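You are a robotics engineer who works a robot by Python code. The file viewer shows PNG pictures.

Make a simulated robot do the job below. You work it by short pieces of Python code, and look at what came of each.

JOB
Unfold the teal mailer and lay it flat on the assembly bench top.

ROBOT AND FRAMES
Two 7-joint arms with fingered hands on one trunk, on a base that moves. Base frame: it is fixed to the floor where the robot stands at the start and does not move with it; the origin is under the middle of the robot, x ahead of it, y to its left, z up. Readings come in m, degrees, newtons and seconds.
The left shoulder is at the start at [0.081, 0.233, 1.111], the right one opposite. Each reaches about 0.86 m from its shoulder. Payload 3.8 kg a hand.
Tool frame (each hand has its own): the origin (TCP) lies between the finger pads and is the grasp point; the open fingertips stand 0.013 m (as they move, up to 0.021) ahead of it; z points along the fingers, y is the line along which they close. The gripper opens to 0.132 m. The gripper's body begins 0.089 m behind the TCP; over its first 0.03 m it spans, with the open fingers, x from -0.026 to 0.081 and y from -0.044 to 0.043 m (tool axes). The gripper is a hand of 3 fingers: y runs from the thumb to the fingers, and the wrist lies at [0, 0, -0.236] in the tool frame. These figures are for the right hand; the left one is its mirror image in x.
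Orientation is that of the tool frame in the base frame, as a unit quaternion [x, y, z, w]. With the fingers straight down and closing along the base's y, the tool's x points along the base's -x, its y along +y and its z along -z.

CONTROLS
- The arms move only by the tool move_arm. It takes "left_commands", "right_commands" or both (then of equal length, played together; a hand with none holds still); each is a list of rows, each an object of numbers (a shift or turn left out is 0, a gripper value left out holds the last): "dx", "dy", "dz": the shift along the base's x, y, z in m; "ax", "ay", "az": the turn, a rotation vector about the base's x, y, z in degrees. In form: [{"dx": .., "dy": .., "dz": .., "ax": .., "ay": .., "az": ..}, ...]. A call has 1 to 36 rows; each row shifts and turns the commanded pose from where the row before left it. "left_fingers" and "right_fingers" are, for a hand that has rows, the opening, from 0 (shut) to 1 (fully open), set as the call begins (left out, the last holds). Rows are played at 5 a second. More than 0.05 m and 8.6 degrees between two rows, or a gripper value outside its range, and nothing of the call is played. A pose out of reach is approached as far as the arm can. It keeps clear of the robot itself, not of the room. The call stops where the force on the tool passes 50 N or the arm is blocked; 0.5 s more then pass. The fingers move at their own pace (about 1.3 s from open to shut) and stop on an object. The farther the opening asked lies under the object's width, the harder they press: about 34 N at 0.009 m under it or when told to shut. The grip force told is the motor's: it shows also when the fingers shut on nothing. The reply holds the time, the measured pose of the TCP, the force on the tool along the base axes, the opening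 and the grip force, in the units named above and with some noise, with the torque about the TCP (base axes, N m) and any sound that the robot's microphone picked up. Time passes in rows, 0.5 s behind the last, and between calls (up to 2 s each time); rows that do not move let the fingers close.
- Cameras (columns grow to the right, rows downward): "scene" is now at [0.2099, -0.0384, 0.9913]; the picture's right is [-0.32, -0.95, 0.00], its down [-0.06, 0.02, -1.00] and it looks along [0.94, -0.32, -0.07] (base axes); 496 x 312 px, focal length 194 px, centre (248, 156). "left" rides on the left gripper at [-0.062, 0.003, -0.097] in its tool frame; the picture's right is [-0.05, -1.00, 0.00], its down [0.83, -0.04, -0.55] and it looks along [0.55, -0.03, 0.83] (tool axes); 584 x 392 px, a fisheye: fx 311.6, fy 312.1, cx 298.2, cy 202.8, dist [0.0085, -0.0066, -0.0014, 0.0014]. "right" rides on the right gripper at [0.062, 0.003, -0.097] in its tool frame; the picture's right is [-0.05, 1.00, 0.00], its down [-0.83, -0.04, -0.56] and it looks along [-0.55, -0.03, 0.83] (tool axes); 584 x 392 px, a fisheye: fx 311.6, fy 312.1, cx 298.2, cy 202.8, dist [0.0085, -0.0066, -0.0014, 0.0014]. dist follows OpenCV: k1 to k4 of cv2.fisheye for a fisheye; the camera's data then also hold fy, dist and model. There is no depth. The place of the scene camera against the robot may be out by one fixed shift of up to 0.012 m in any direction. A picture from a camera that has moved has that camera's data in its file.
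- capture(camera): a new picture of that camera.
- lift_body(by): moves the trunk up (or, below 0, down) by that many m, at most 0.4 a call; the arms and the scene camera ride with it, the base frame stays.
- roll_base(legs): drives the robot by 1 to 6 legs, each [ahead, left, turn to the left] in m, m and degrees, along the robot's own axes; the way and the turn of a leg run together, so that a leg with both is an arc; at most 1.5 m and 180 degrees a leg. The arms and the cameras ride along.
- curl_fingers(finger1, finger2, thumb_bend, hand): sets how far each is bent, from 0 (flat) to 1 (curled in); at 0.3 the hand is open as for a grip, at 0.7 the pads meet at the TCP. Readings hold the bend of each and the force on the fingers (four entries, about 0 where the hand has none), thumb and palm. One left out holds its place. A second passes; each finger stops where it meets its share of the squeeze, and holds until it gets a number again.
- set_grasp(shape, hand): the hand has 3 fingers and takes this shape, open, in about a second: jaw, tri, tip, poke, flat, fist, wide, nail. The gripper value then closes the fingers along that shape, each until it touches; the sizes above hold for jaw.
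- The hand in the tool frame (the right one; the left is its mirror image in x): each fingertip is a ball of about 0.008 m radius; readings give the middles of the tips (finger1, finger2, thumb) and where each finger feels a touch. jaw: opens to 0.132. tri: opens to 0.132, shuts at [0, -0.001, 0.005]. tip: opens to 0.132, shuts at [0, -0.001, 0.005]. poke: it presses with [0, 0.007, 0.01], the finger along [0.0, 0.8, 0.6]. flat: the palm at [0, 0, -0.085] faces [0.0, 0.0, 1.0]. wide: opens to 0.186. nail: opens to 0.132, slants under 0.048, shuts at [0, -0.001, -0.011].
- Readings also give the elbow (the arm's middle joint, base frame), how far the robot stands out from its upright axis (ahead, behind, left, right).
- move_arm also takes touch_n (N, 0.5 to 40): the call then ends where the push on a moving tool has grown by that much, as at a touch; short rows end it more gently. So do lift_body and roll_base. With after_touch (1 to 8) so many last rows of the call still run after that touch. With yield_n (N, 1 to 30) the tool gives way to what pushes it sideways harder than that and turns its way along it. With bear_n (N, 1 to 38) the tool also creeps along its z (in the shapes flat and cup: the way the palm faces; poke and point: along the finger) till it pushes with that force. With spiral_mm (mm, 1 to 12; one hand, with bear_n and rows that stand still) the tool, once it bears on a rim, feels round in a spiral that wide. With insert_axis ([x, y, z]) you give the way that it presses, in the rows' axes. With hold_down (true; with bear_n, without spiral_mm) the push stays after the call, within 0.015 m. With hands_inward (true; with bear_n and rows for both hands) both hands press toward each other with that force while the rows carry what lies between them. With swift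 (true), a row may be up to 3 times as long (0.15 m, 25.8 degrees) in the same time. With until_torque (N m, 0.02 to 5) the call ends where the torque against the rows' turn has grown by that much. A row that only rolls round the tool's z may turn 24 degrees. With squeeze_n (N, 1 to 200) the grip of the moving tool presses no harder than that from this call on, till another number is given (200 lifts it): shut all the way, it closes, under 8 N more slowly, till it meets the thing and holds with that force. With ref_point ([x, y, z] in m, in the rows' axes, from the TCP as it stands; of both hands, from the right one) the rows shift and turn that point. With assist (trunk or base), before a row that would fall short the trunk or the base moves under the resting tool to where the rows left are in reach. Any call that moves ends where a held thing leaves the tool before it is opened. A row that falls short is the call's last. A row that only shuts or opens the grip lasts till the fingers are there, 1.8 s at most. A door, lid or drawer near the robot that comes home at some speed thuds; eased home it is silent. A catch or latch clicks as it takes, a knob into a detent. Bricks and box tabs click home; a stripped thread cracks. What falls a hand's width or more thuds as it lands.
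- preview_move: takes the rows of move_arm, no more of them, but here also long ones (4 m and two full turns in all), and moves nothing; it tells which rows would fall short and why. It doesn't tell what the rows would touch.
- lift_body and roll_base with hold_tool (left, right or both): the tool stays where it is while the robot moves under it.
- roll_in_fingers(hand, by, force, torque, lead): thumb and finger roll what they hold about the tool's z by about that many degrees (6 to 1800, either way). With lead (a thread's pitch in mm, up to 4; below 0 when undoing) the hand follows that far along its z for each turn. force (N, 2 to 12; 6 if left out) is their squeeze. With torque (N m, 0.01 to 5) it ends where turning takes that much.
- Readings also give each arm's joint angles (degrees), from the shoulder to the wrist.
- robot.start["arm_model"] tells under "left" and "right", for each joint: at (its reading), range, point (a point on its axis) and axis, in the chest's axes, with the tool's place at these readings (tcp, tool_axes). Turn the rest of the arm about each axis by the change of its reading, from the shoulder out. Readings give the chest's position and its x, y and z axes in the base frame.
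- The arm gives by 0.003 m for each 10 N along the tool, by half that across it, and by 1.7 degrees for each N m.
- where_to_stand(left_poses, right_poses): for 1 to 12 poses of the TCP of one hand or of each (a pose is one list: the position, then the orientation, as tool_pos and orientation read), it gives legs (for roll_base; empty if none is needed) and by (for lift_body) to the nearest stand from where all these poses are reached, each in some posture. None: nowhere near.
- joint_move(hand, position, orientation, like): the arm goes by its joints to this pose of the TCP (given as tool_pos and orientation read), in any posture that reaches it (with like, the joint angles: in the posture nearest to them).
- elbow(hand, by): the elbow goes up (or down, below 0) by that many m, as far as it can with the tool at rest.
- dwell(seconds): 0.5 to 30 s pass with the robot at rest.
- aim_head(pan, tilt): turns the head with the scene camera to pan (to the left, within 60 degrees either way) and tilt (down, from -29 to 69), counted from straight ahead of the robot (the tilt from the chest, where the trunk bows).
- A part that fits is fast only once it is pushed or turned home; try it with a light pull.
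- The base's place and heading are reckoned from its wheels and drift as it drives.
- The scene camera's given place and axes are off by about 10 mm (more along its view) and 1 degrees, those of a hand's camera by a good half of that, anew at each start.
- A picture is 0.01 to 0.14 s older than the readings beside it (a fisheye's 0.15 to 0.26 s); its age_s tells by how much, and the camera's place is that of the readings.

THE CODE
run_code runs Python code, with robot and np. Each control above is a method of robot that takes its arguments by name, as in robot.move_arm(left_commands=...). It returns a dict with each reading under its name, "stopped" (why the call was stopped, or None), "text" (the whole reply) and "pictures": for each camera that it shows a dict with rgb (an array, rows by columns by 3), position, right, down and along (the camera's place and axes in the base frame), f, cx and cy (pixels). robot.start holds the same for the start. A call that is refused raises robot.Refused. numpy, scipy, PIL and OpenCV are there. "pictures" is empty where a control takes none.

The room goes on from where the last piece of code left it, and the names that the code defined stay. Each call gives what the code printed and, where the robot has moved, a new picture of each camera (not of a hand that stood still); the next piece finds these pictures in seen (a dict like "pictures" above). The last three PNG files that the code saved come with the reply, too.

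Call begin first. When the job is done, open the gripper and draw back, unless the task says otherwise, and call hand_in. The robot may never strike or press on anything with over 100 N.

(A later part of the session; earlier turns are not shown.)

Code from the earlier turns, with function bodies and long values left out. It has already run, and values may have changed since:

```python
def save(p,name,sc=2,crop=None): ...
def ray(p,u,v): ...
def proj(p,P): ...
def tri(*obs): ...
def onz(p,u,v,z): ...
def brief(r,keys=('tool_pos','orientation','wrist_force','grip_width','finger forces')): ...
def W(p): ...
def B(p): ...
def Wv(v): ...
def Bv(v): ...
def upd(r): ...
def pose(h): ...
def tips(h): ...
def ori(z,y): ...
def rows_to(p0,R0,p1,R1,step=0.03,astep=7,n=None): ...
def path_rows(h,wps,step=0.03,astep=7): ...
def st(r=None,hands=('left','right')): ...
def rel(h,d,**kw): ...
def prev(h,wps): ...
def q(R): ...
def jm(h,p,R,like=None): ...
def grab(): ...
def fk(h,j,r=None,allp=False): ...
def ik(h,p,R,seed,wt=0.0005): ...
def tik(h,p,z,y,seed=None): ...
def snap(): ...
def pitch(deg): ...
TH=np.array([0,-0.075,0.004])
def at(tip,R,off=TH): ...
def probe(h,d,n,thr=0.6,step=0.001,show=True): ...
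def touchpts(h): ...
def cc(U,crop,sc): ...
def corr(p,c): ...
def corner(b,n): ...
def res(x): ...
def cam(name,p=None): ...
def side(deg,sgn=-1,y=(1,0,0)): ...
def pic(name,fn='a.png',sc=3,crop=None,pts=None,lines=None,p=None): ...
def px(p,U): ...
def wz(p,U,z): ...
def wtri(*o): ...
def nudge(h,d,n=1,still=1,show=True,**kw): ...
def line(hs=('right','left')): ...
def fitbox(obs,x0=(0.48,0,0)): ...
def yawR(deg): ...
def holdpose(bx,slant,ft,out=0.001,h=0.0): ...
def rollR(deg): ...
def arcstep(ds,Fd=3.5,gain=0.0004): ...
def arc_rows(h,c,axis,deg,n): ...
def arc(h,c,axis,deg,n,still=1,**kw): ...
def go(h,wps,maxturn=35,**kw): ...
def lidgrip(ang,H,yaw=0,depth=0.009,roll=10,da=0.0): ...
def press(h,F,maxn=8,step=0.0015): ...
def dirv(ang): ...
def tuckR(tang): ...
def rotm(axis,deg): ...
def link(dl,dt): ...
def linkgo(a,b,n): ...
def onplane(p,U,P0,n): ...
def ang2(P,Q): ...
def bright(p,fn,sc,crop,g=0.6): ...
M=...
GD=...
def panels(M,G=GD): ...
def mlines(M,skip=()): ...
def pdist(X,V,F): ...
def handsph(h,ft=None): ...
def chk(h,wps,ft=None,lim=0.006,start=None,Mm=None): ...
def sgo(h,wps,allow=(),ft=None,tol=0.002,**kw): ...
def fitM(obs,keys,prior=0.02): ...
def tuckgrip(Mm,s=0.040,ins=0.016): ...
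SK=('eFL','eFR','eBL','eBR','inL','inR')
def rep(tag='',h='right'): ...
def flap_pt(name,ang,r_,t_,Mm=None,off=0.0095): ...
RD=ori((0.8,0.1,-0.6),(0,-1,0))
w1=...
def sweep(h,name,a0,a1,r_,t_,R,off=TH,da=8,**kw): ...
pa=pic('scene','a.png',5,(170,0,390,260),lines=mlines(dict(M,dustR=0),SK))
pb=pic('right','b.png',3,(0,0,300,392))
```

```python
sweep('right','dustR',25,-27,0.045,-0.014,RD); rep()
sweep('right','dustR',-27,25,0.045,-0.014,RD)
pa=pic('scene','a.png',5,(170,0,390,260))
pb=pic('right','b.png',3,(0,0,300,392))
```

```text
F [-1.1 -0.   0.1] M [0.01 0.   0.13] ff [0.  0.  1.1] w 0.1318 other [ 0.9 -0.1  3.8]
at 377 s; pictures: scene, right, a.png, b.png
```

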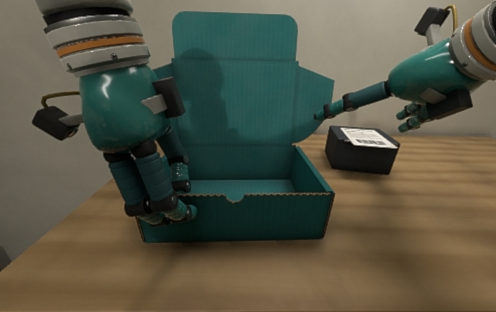

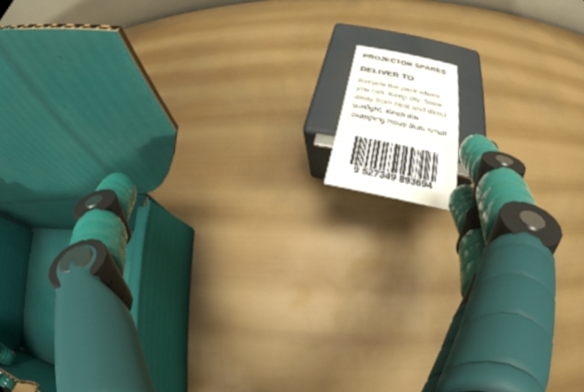

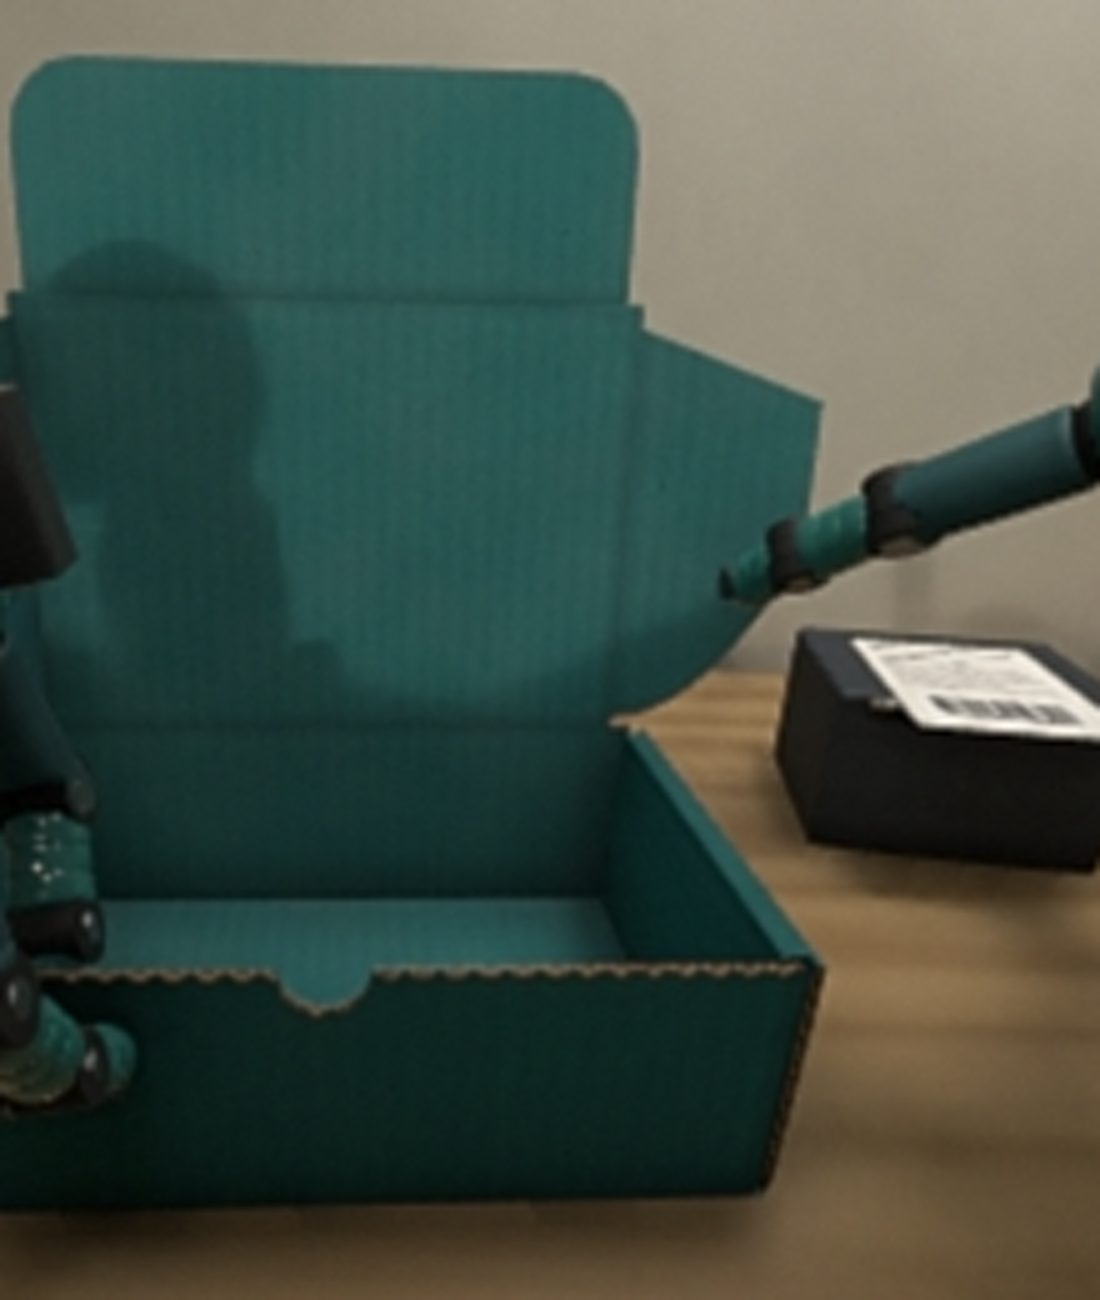

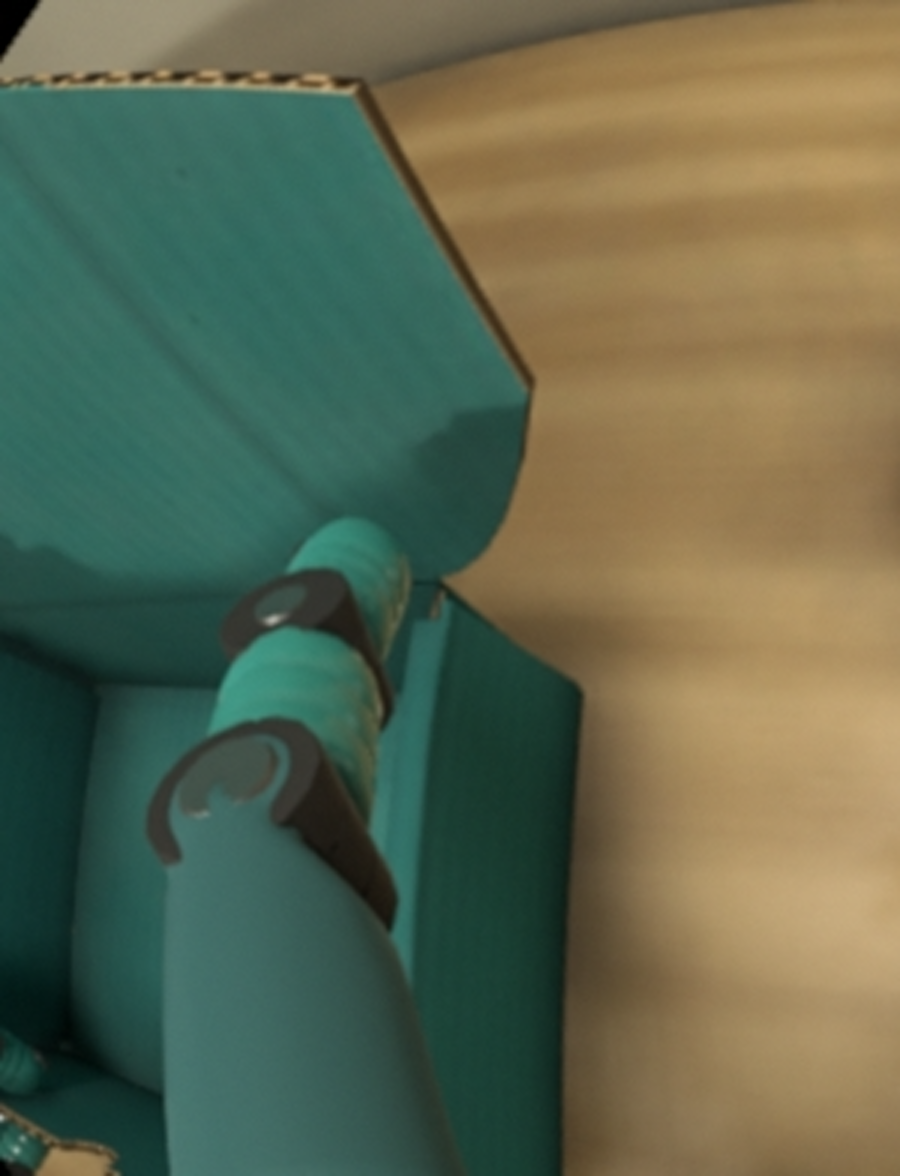

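```python
fitM([(pa,'lid',1,(643,309)),(pa,'lid',2,(9,294)),(pa,'sideR',1,(821,970)),(pa,'sideR',0,(764,1192)),(pa,'front',(1,2),(500,971)),(pa,'front',(1,2),(200,974)),(pa,'dustR',1,(823,403)),
(pb,'dustR',1,(358,86)),(pb,'dustR',(1,2),(500,335)),(pb,'sideR',3,(578,692)),(pb,'lid',(0,1),(150,325)),(pb,'lid',(0,1),(20,170)),(pb,'lid',(0,3),(100,603))],['a','l','yaw','lid','dustR','back'],prior=0.1)
def wallpose(S,tilt,zc=0.921,du=0.0):
    sg=1 if S=='L' else -1; Y=yawR(M['yaw'])
    c=np.array([M['a'],M['l'],0])+Y@np.array([du,sg*(GD['v']-0.0033),zc])
    R=Y@rollR(-sg*tilt)@ori((0,0,-1),(0,-sg,0))
    return c-R[:,2]*0.005,R
p,R=wallpose('R',-5); print(p,R)
p0,R0=pose('right')
w=[(p0+[-0.05,-0.02,0.03],None),((0.44,-0.17,1.02),ori((0.2,0.1,-1),(1,-0.3,0))),((0.44,-0.13,1.0),ori((0,0,-1),(0.7,0.7,0))),(p+[-0.01,0,0.04],R)]
print(chk('right',w,ft=[[0.012,0.03,0.005],[-0.012,0.03,0.005],[0,-0.03,0.004]],lim=0.02))
prev('right',w+[(p,R),wallpose('R',60)])
```

```text
{'a': 0.4775, 'l': 0.022, 'yaw': 3.1783, 'lid': 0.8015, 'dustR': -0.7048, 'back': 83.0992} res [-1.1  0.2 -2.1  0.9 -1.1 -0.7 -0.4 -0.1  0.9  0.3 -5.5  1.2  1.1  3.
  1.5  2.2  0.5 -1.   0.2  1.3]
[ 0.4837 -0.0896  0.926 ] [[-0.9985 -0.0552  0.0048]
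 [-0.0554  0.9947 -0.087 ]
 [ 0.     -0.0872 -0.9962]]
{}
every row is in reach
right fingertips at the last pose, as now bent (base frame): [[0.653, -0.363, 0.986], [0.677, -0.367, 0.986], [0.654, -0.439, 0.857]]
at 377 s; pictures: scene
```

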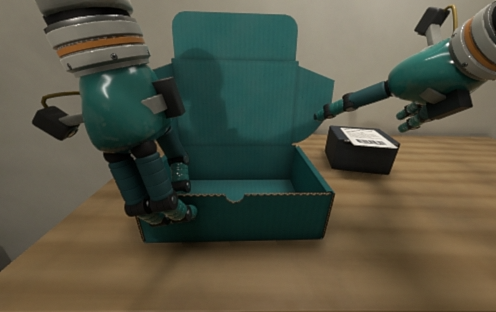

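```python
go('right',w[:1],quiet=True)
go('right',w[1:],fingers=0.25,maxturn=90,step=0.02)
sgo('right',[(p,R)],step=0.008)
pb=pic('right','b.png',2,lines=mlines(M,('eFL','eFR','eBL','eBR')),pts=tips('right'))
print(tips('right'))
```

```text
stopped: None t 384.4
  right p [ 0.4749 -0.0917  0.9664] z [ 0.01 -0.08 -1.  ] y [-0.05  1.   -0.08] F [-0.2  1.4 -0.4] w 0.0324 ff [0.0, 0.0, 0.0, 0.1, 0.1, 0.0]
  !! left_touch: [[-0.0118, 0.0015, 0.0056], [0.0103, 0.0008, 0.005], [0.0, -0.0014, 0.003]]
  !! right joints allow a turn about the tool's z of: [200.0, -140.0]
stopped: None t 386.1
  right p [ 0.4832 -0.09    0.9248] z [ 0.01 -0.08 -1.  ] y [-0.05  1.   -0.08] F [-0.7  0.3 -0.1] w 0.0324 ff [0.0, 0.1, 0.0, 0.0, 0.1, 0.1]
  !! left_touch: [[-0.0123, 0.002, 0.0053], [0.0111, 0.0013, 0.0048], [0.0002, -0.0019, 0.0034]]
  !! right joints allow a turn about the tool's z of: [200.0, -140.0]
[[ 0.4703 -0.0666  0.9164]
 [ 0.4931 -0.0651  0.9168]
 [ 0.4839 -0.1169  0.9235]]
at 386 s; pictures: scene, right, b.png
```

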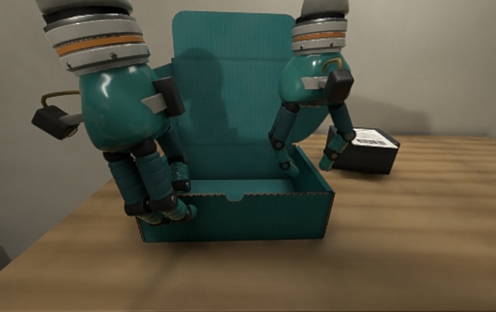

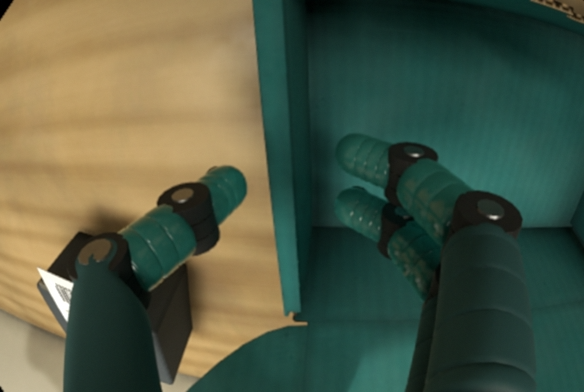

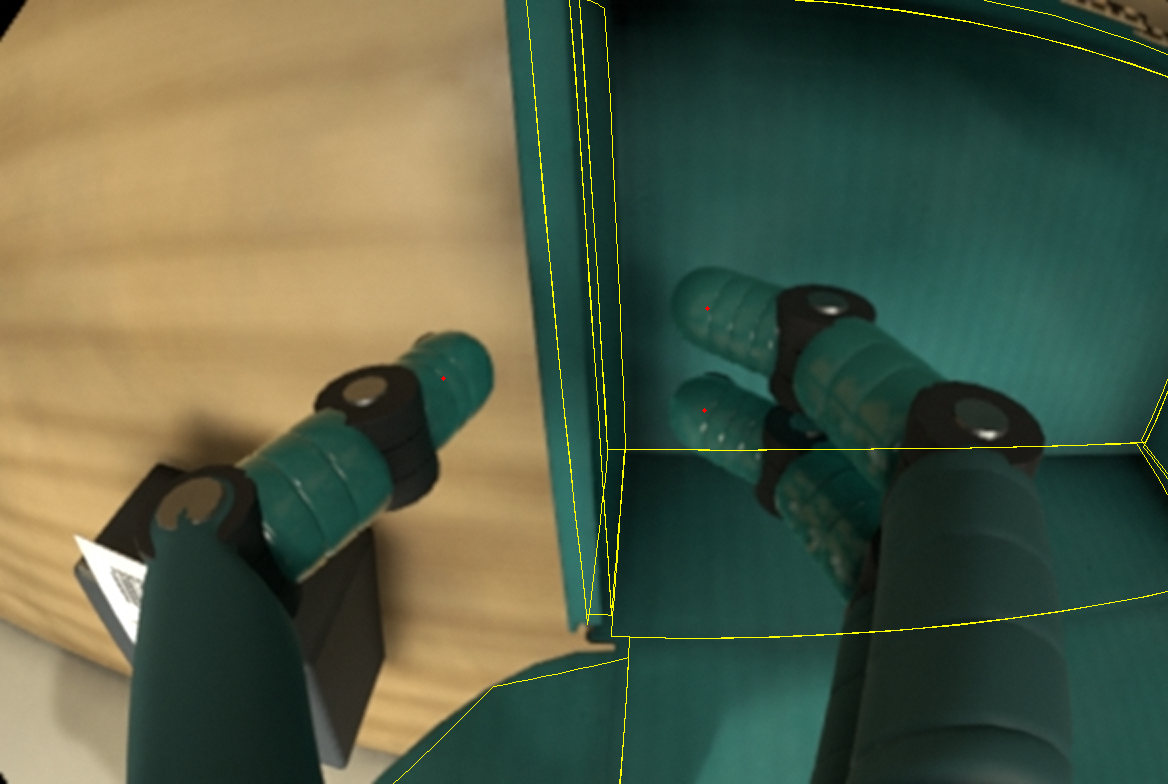

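```python
p,R=wallpose('R',0,zc=0.922); p=p+[0,-0.002,0]
go('right',[(p,R)],step=0.003,astep=2)
r=upd(robot.move_arm(right_commands=[{}]*7,right_fingers=0.0,squeeze_n=18)); line(); print(tips('right'),r['right_grip_width'])
```

```text
stopped: None t 387.0
  right p [ 0.4825 -0.0896  0.9273] z [-0. -0. -1.] y [-0.06  1.   -0.  ] F [-0.3 -0.2  0.2] w 0.0324 ff [0.1, 0.1, 0.1, 0.0, 0.1, 0.0]
  !! left_touch: [[-0.0112, 0.0022, 0.0048], [0.0108, 0.0009, 0.0055], [-0.0003, -0.0019, 0.0026]]
  !! right joints allow a turn about the tool's z of: [200.0, -140.0]
  r thumb [ 0.4825 -0.1018  0.9239] F [-0.1  0.4 -0.3] ff [ 8.5  8.6 16.8  0.1] touch [[0.4699, -0.0856, 0.9219], [0.4932, -0.0849, 0.9224], [0.4831, -0.0954, 0.9238]]
  l thumb [0.4085 0.08   0.9052] F [-0.3  0.4  3.9] ff [ 8.6  6.4 14.7  0.1] touch [[0.3979, 0.0915, 0.9006], [0.3992, 0.0684, 0.905], [0.4025, 0.08, 0.9048]]
[[ 0.4701 -0.0817  0.9218]
 [ 0.494  -0.0799  0.9216]
 [ 0.4825 -0.1018  0.9239]] 0.0048
at 389 s; pictures: scene, right
```

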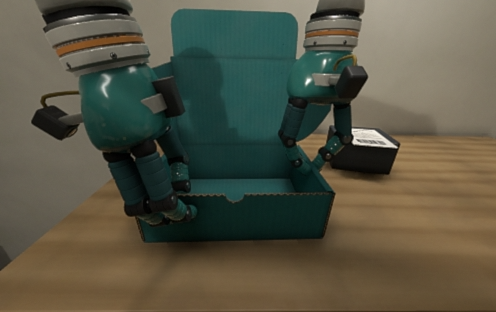

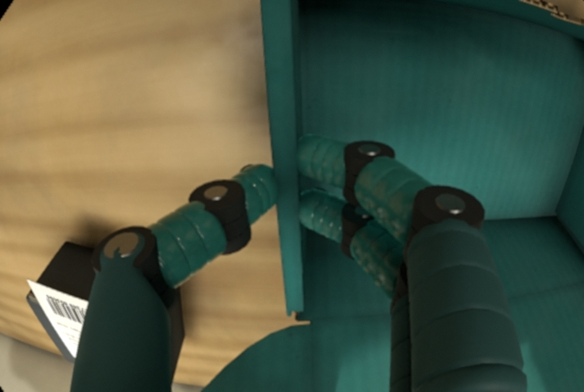

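```python
axR=yawR(M['yaw'])@np.array([1,0,0.]); cR=np.array([0.4825,-0.094,0.924])
for i in range(4):
    r=arc('right',cR,axR,7,3,still=2); rep(7*(i+1)); print('   ',touchpts('right'))
    if np.linalg.norm(r['right_wrist_force'])>10 or r['stopped']: break
pa=pic('scene','a.png',5,(200,100,400,260))
pb=pic('right','b.png',2)
```

```text
7 F [ 0.5 -1.1 -0.4] M [-0.02 -0.04  0.02] ff [ 8.7  8.6 18.7] w 0.0052 other [-1.1  0.6  4.4]   
    [[0.4718, -0.0878, 0.9232], [0.4944, -0.0866, 0.9233], [0.4846, -0.097, 0.9233]]
14 F [-0.6 -1.   0.6] M [-0.09 -0.05 -0.04] ff [ 9.4  8.5 18.9] w 0.0052 other [-0.8 -0.4  4.9]   
    [[0.4715, -0.0866, 0.9234], [0.494, -0.0854, 0.9234], [0.4827, -0.0964, 0.9226]]
21 F [ 1.5 -1.1 -1.1] M [-0.16 -0.03 -0.01] ff [ 8.6  9.4 20.6] w 0.0057 other [-0.9  0.6  4.7]   
    [[0.4711, -0.0858, 0.9258], [0.4943, -0.0852, 0.9263], [0.4843, -0.0948, 0.9231]]
28 F [ 0.6 -1.8 -0.2] M [-0.13 -0.05  0.01] ff [ 7.7  7.9 20. ] w 0.0052 other [-0.3  0.1  5.6]   
    [[0.4728, -0.0877, 0.9261], [0.4957, -0.0857, 0.9268], [0.4844, -0.0962, 0.9224]]
at 394 s; pictures: scene, right, a.png, b.png
```

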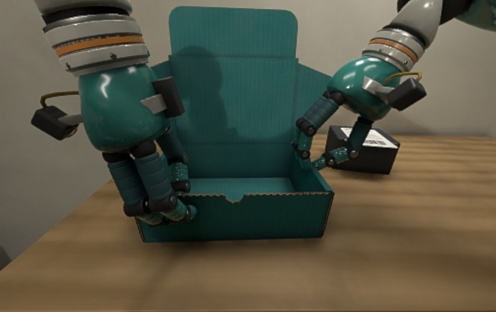

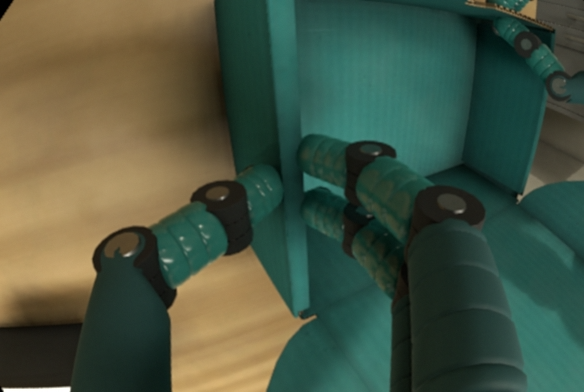

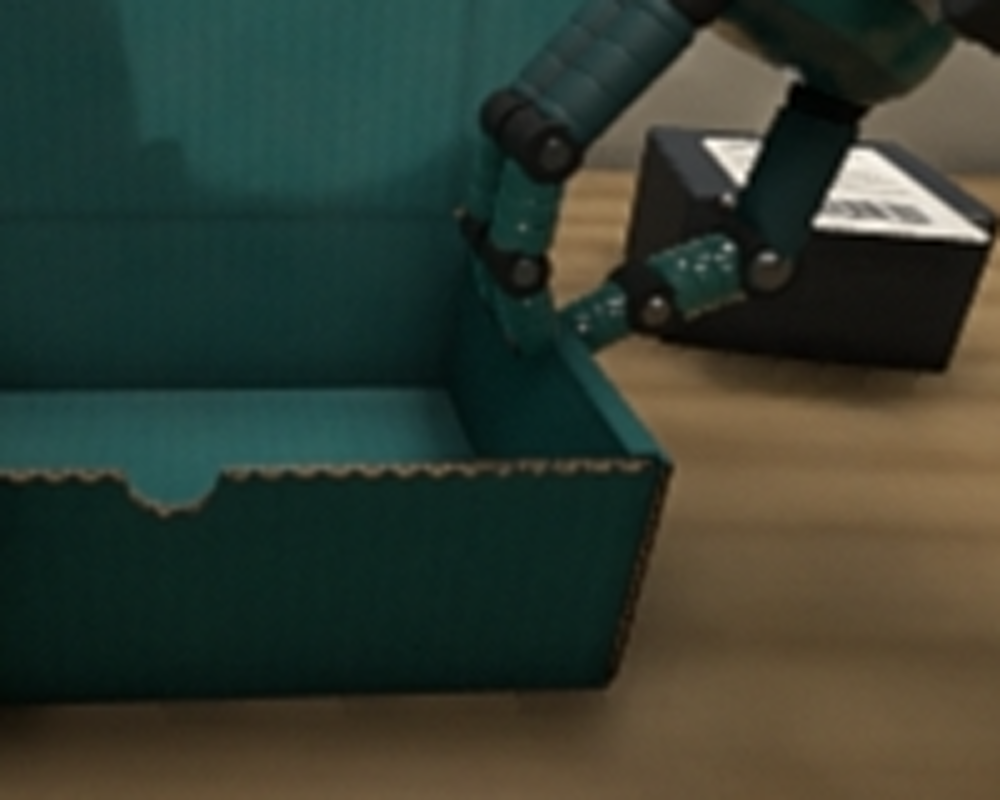

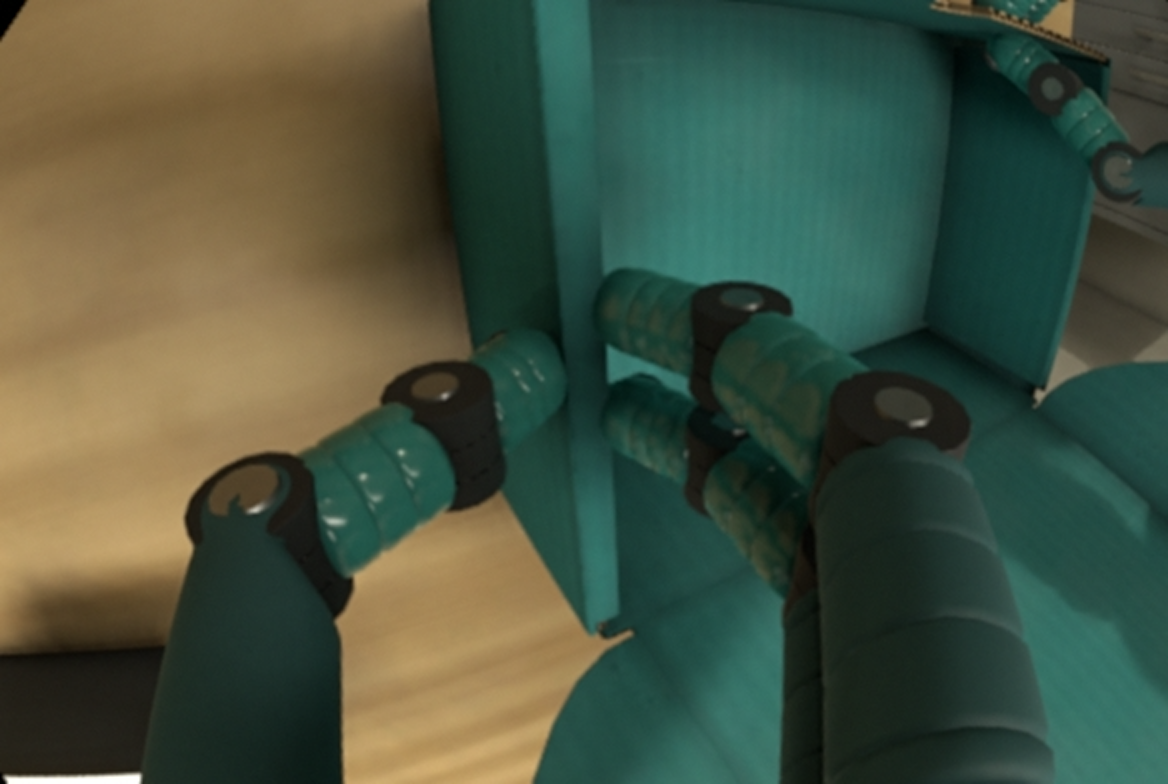

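```python
for i in range(4,7):
    r=arc('right',cR,axR,7,3,still=2); rep(7*(i+1)); print('   ',touchpts('right'))
    if np.linalg.norm(r['right_wrist_force'])>10 or r['stopped']: break
pa=pic('scene','a.png',5,(200,100,400,260))
pc=bright(cam('left'),'c.png',3,(260,170,584,392),g=0.7)
```

```text
35 F [-0.  -3.9  4.8] M [ 0.01  0.03 -0.01] ff [4.2 2.6 4.4] w 0.0046 other [1.1 1.8 5.3]   
    [[0.4708, -0.0883, 0.9253], [0.4941, -0.0873, 0.9242], [0.4834, -0.0942, 0.9202]]
42 F [ 0.  -4.1  2.8] M [-0.01  0.04  0.01] ff [2.9 0.7 4.1] w 0.0058 other [0.7 2.3 4.1]   
    [[0.472, -0.0893, 0.926], [0.495, -0.0878, 0.925], [0.4842, -0.0947, 0.9204]]
49 F [ 1.2 -3.4  0.5] M [-0.07 -0.   -0.01] ff [1.4 1.  3.9] w 0.0041 other [-0.4  0.9  3.4]   
    [[0.473, -0.0897, 0.9258], [0.4955, -0.0879, 0.9264], [0.4846, -0.0938, 0.919]]
at 397 s; pictures: scene, right, a.png, c.png
```

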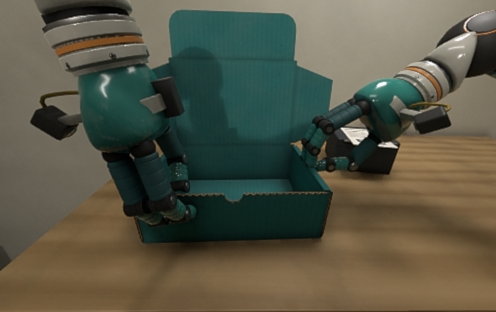

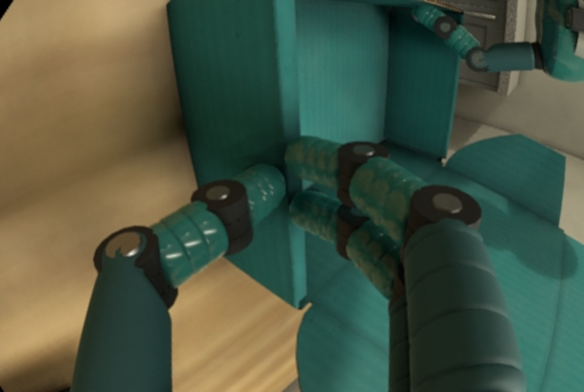

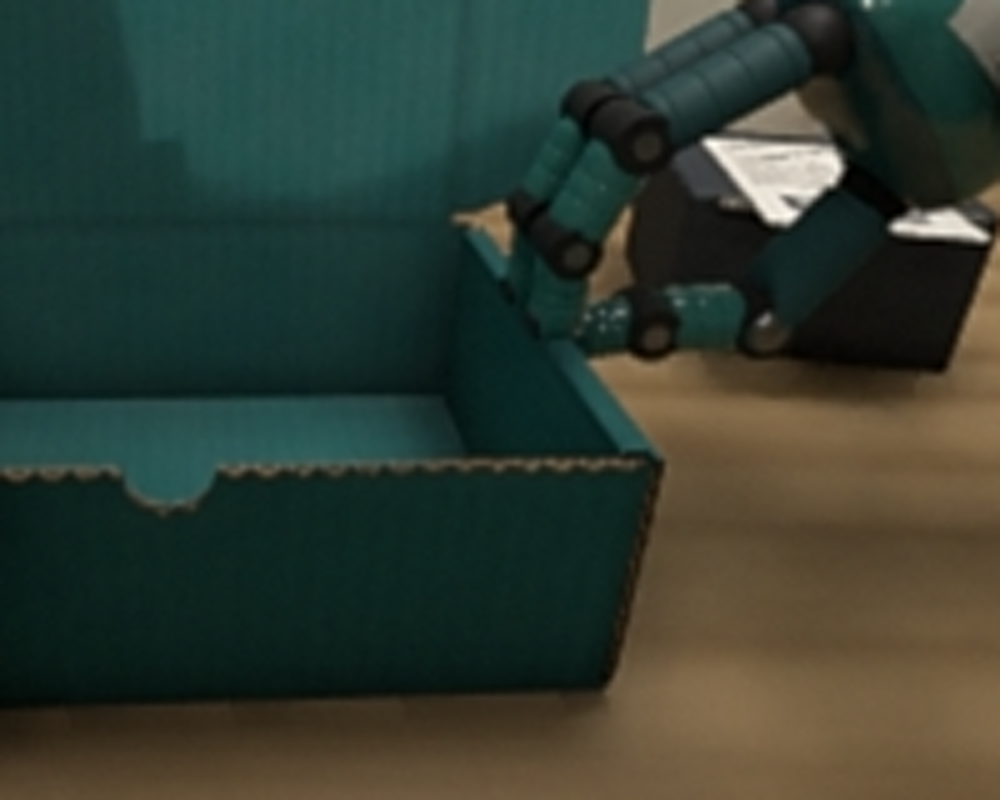

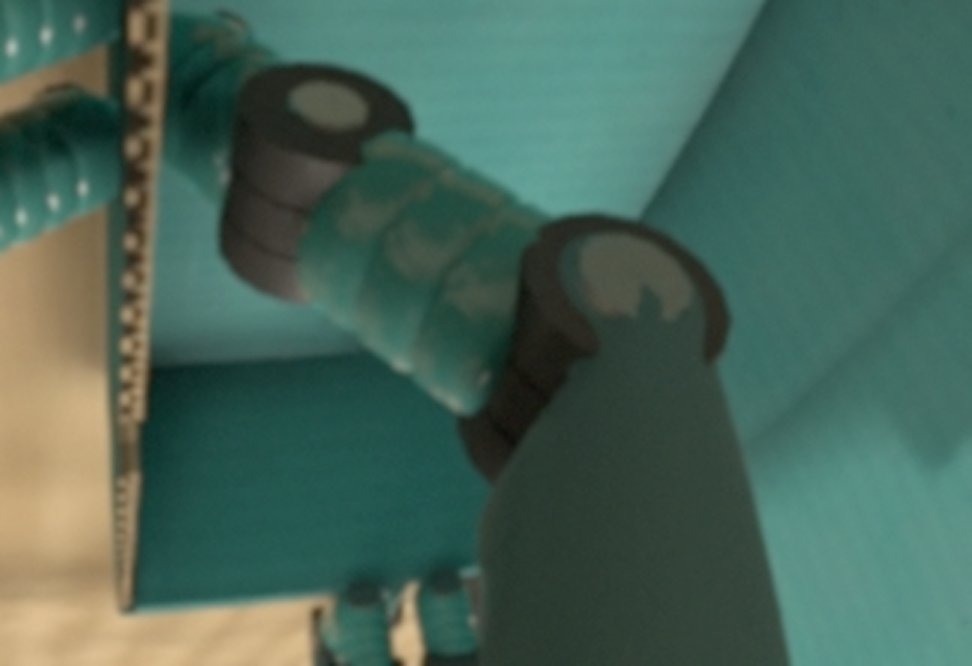

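```python
r=upd(robot.move_arm(right_commands=[{}]*4,right_fingers=0.25))
p,R=pose('right'); go('right',[(p-R[:,2]*0.03+[0,0,0.01],None)],step=0.01,quiet=True)
# camera pose: over the middle of the tray, looking at the right wall
Rv=ori((0,0.05,-1),(1,0,0))
w=[((0.465,-0.10,0.99),ori((0,0.2,-1),(0.3,1,0))),((0.46,-0.09,0.985),ori((0,0.1,-1),(1,0,0))),((0.47,-0.075,0.945),Rv)]
print(chk('right',w,lim=0.02))
sgo('right',w,maxturn=80,step=0.015)
pb=bright(cam('right'),'b.png',3,(80,0,540,330),g=0.55)
```

```text
{'eBR': (0.0024, 'tip1', 'wp2 1.00'), 'sideR': (0.0074, 'tip1', 'wp2 1.00'), 'spR': (0.0063, 'tip1', 'wp2 1.00'), 'inR': (0.0063, 'tip1', 'wp2 1.00'), 'eFR': (0.0145, 'tip1', 'wp2 1.00')}
near {'eBR': (0.0024, 'tip1', 'wp2 1.00')}
stopped: None t 404.8
  right p [ 0.469  -0.0732  0.9448] z [ 0.    0.06 -1.  ] y [1. 0. 0.] F [0.2 0.6 0. ] w 0.0333 ff [0.1, 0.1, 0.0, 0.0, 0.0, 0.1]
  !! left_touch: [[-0.0125, 0.0016, 0.0044], [0.0112, 0.0018, 0.0057], [0.0, -0.0018, 0.0038]]
  !! right joints allow a turn about the tool's z of: [100.0, -240.0]
at 405 s; pictures: scene, right, b.png
```

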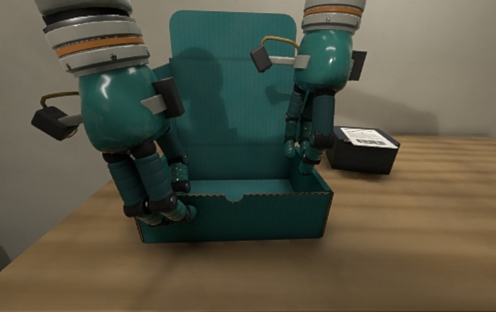

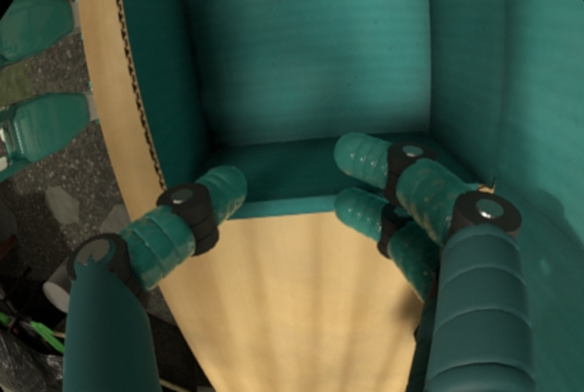

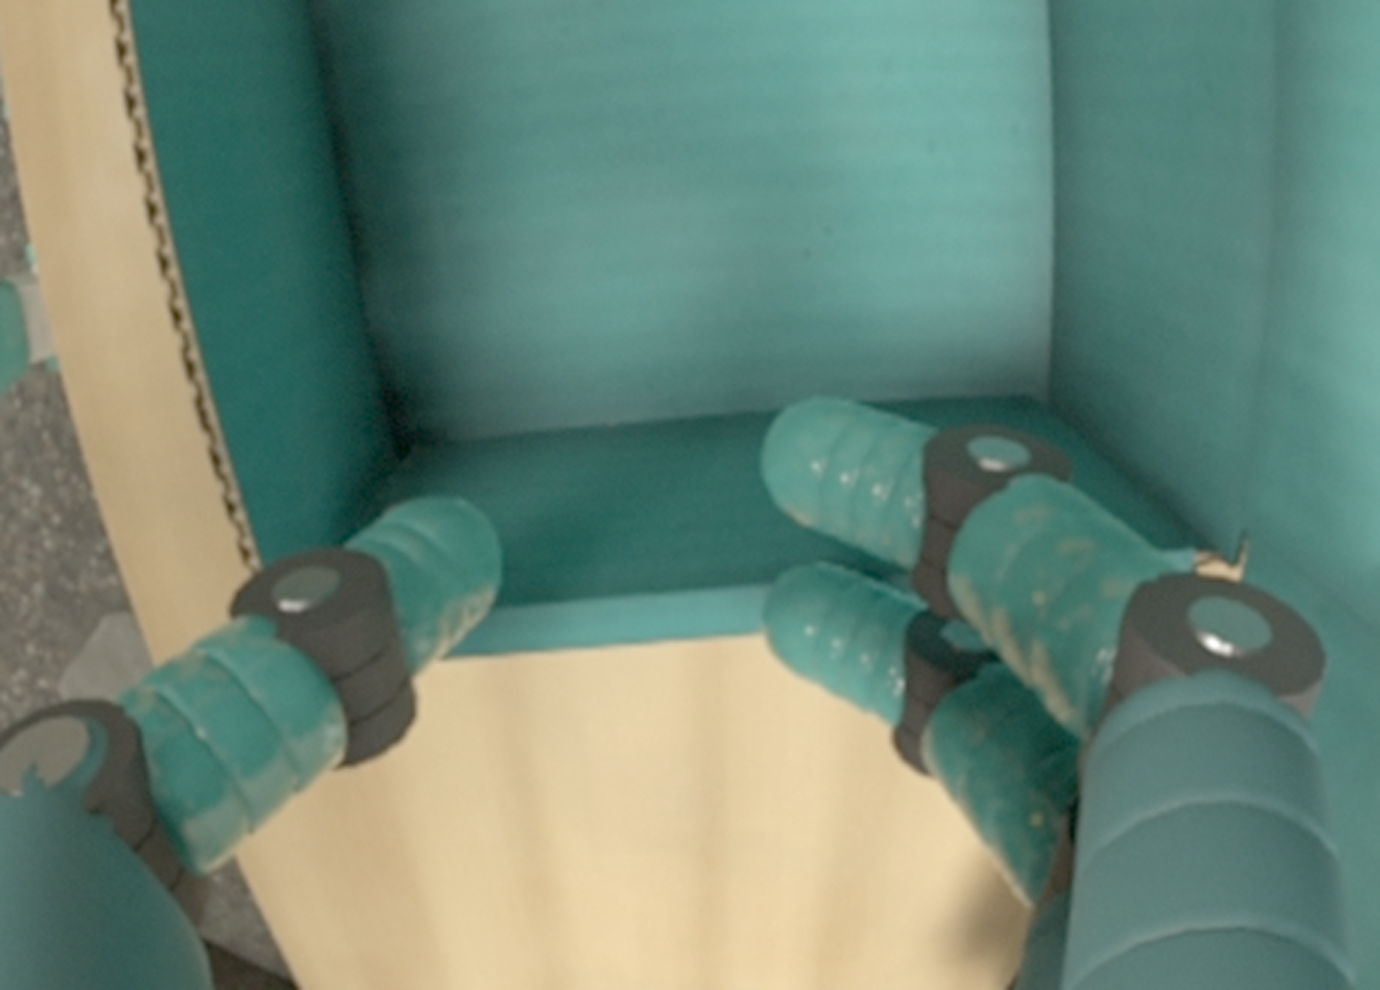

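```python
def wallpose2(c,tilt,sg=-1):
    R=yawR(M['yaw'])@rollR(-sg*tilt)@ori((0,0,-1),(0,-sg,0)); return np.array(c)-R[:,2]*0.0045,R
cW=np.array([0.4825,-0.0905,0.9185])
p,R=wallpose2(cW,-10)
sgo('right',[((0.465,-0.08,0.975),None),((0.47,-0.085,0.97),ori((0,0,-1),(0.7,0.7,0))),(p+[0,0,0.035],R),(p,R)],maxturn=60,step=0.012)
r=upd(robot.move_arm(right_commands=[{}]*7,right_fingers=0.0,squeeze_n=30)); line(); print(tips('right'),r['right_grip_width'])
FR=[]
def snap3():
    FR.append((cam('scene'),cam('right'),cam('left')))
snap3()
cR=np.array([0.4825,-0.0945,0.920])
for i in range(7):
    r=arc('right',cR,axR,6,3,still=2); rep(-10+6*(i+1)); print('   ',touchpts('right')); snap3()
    if np.linalg.norm(r['right_wrist_force'])>12 or r['stopped'] or r['right_finger forces'][4]<10: break
def sheet(idx,crop,sc,fn,cols=4,g=0.7):
    ims=[((f[idx]['rgb'][crop[1]:crop[3],crop[0]:crop[2]]/255.)**g*255).astype(np.uint8) for f in FR]
    while len(ims)%cols: ims.append(ims[0]*0)
    save(np.vstack([np.hstack(ims[i:i+cols]) for i in range(0,len(ims),cols)]),fn,sc)
sheet(0,(270,130,350,245),5,'a.png'); sheet(1,(230,60,370,340),2.5,'b.png'); sheet(2,(290,270,470,392),2.5,'c.png')
```

```text
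stopped: None t 409.4
  right p [ 0.4844 -0.0892  0.9247] z [ 0.01 -0.18 -0.98] y [-0.05  0.98 -0.18] F [ 0.3 -0.8  0.4] w 0.0333 ff [0.1, 0.0, 0.1, 0.1, 0.0, 0.1]
  !! left_touch: [[-0.012, 0.0023, 0.005], [0.0109, 0.0018, 0.0048], [0.0002, -0.0017, 0.0031]]
  !! right joints allow a turn about the tool's z of: [200.0, -140.0]
  r thumb [ 0.4838 -0.1027  0.9214] F [-0.1  0.7 -0.5] ff [14.6 13.4 26.9  0. ] touch [[0.4713, -0.0888, 0.9153], [0.4953, -0.0863, 0.9166], [0.4841, -0.0959, 0.9207]]
  l thumb [0.4084 0.0787 0.905 ] F [-0.6  1.6  4.7] ff [ 8.4  6.7 15.2  0. ] touch [[0.3977, 0.0903, 0.9005], [0.3989, 0.0683, 0.9055], [0.4021, 0.0788, 0.905]]
[[ 0.4709 -0.0832  0.9151]
 [ 0.495  -0.0812  0.9155]
 [ 0.4838 -0.1027  0.9214]] 0.0072
-4 F [-0.3 -0.5 -1.2] M [ 0.02 -0.02 -0.02] ff [13.9 13.3 27.5] w 0.0076 other [-0.3 -0.9  4.1]   
    [[0.4721, -0.0881, 0.9169], [0.496, -0.0861, 0.9163], [0.4847, -0.0968, 0.9206]]
2 F [-0.5 -1.7 -0.3] M [0. 0. 0.] ff [13.6 13.5 28.1] w 0.0076 other [-0.2  0.1  4.2]   
    [[0.4735, -0.0862, 0.9171], [0.4956, -0.0851, 0.9173], [0.484, -0.0965, 0.9193]]
8 F [ 1.6 -2.2  0. ] M [-0.07  0.02  0.01] ff [13.7 14.1 29.7] w 0.0075 other [-1.3  0.2  3.7]   
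    [[0.4722, -0.0856, 0.9193], [0.4962, -0.0849, 0.9201], [0.4836, -0.0954, 0.9195]]
14 F [ 1.3 -1.9  0.1] M [-0.15 -0.03  0.  ] ff [14.3 14.9 31.1] w 0.0073 other [-0.   0.6  4.2]   
    [[0.4721, -0.0853, 0.9194], [0.4948, -0.0854, 0.9207], [0.4828, -0.0945, 0.9196]]
20 F [ 1.4 -1.3 -0.3] M [-0.22 -0.01  0.03] ff [15.4 16.1 33.8] w 0.0073 other [-1.2  1.9  4.1]   
    [[0.4712, -0.0862, 0.9215], [0.4952, -0.084, 0.9218], [0.4837, -0.0947, 0.9199]]
26 F [ 0.7 -2.4  0.1] M [-0.28 -0.07 -0.03] ff [18.5 17.3 38.2] w 0.0077 other [-2.   1.5  3. ]   
    [[0.4735, -0.0853, 0.9237], [0.4964, -0.0832, 0.9236], [0.485, -0.0944, 0.9201]]
32 F [ 2.  -1.5 -0.8] M [-0.41 -0.05  0.02] ff [20.6 20.8 43. ] w 0.0072 other [-1.4  2.8  4.7]   
    [[0.4735, -0.0852, 0.9243], [0.4962, -0.0843, 0.9246], [0.4841, -0.094, 0.9175]]
at 420 s; pictures: scene, right, a.png, b.png, c.png
```

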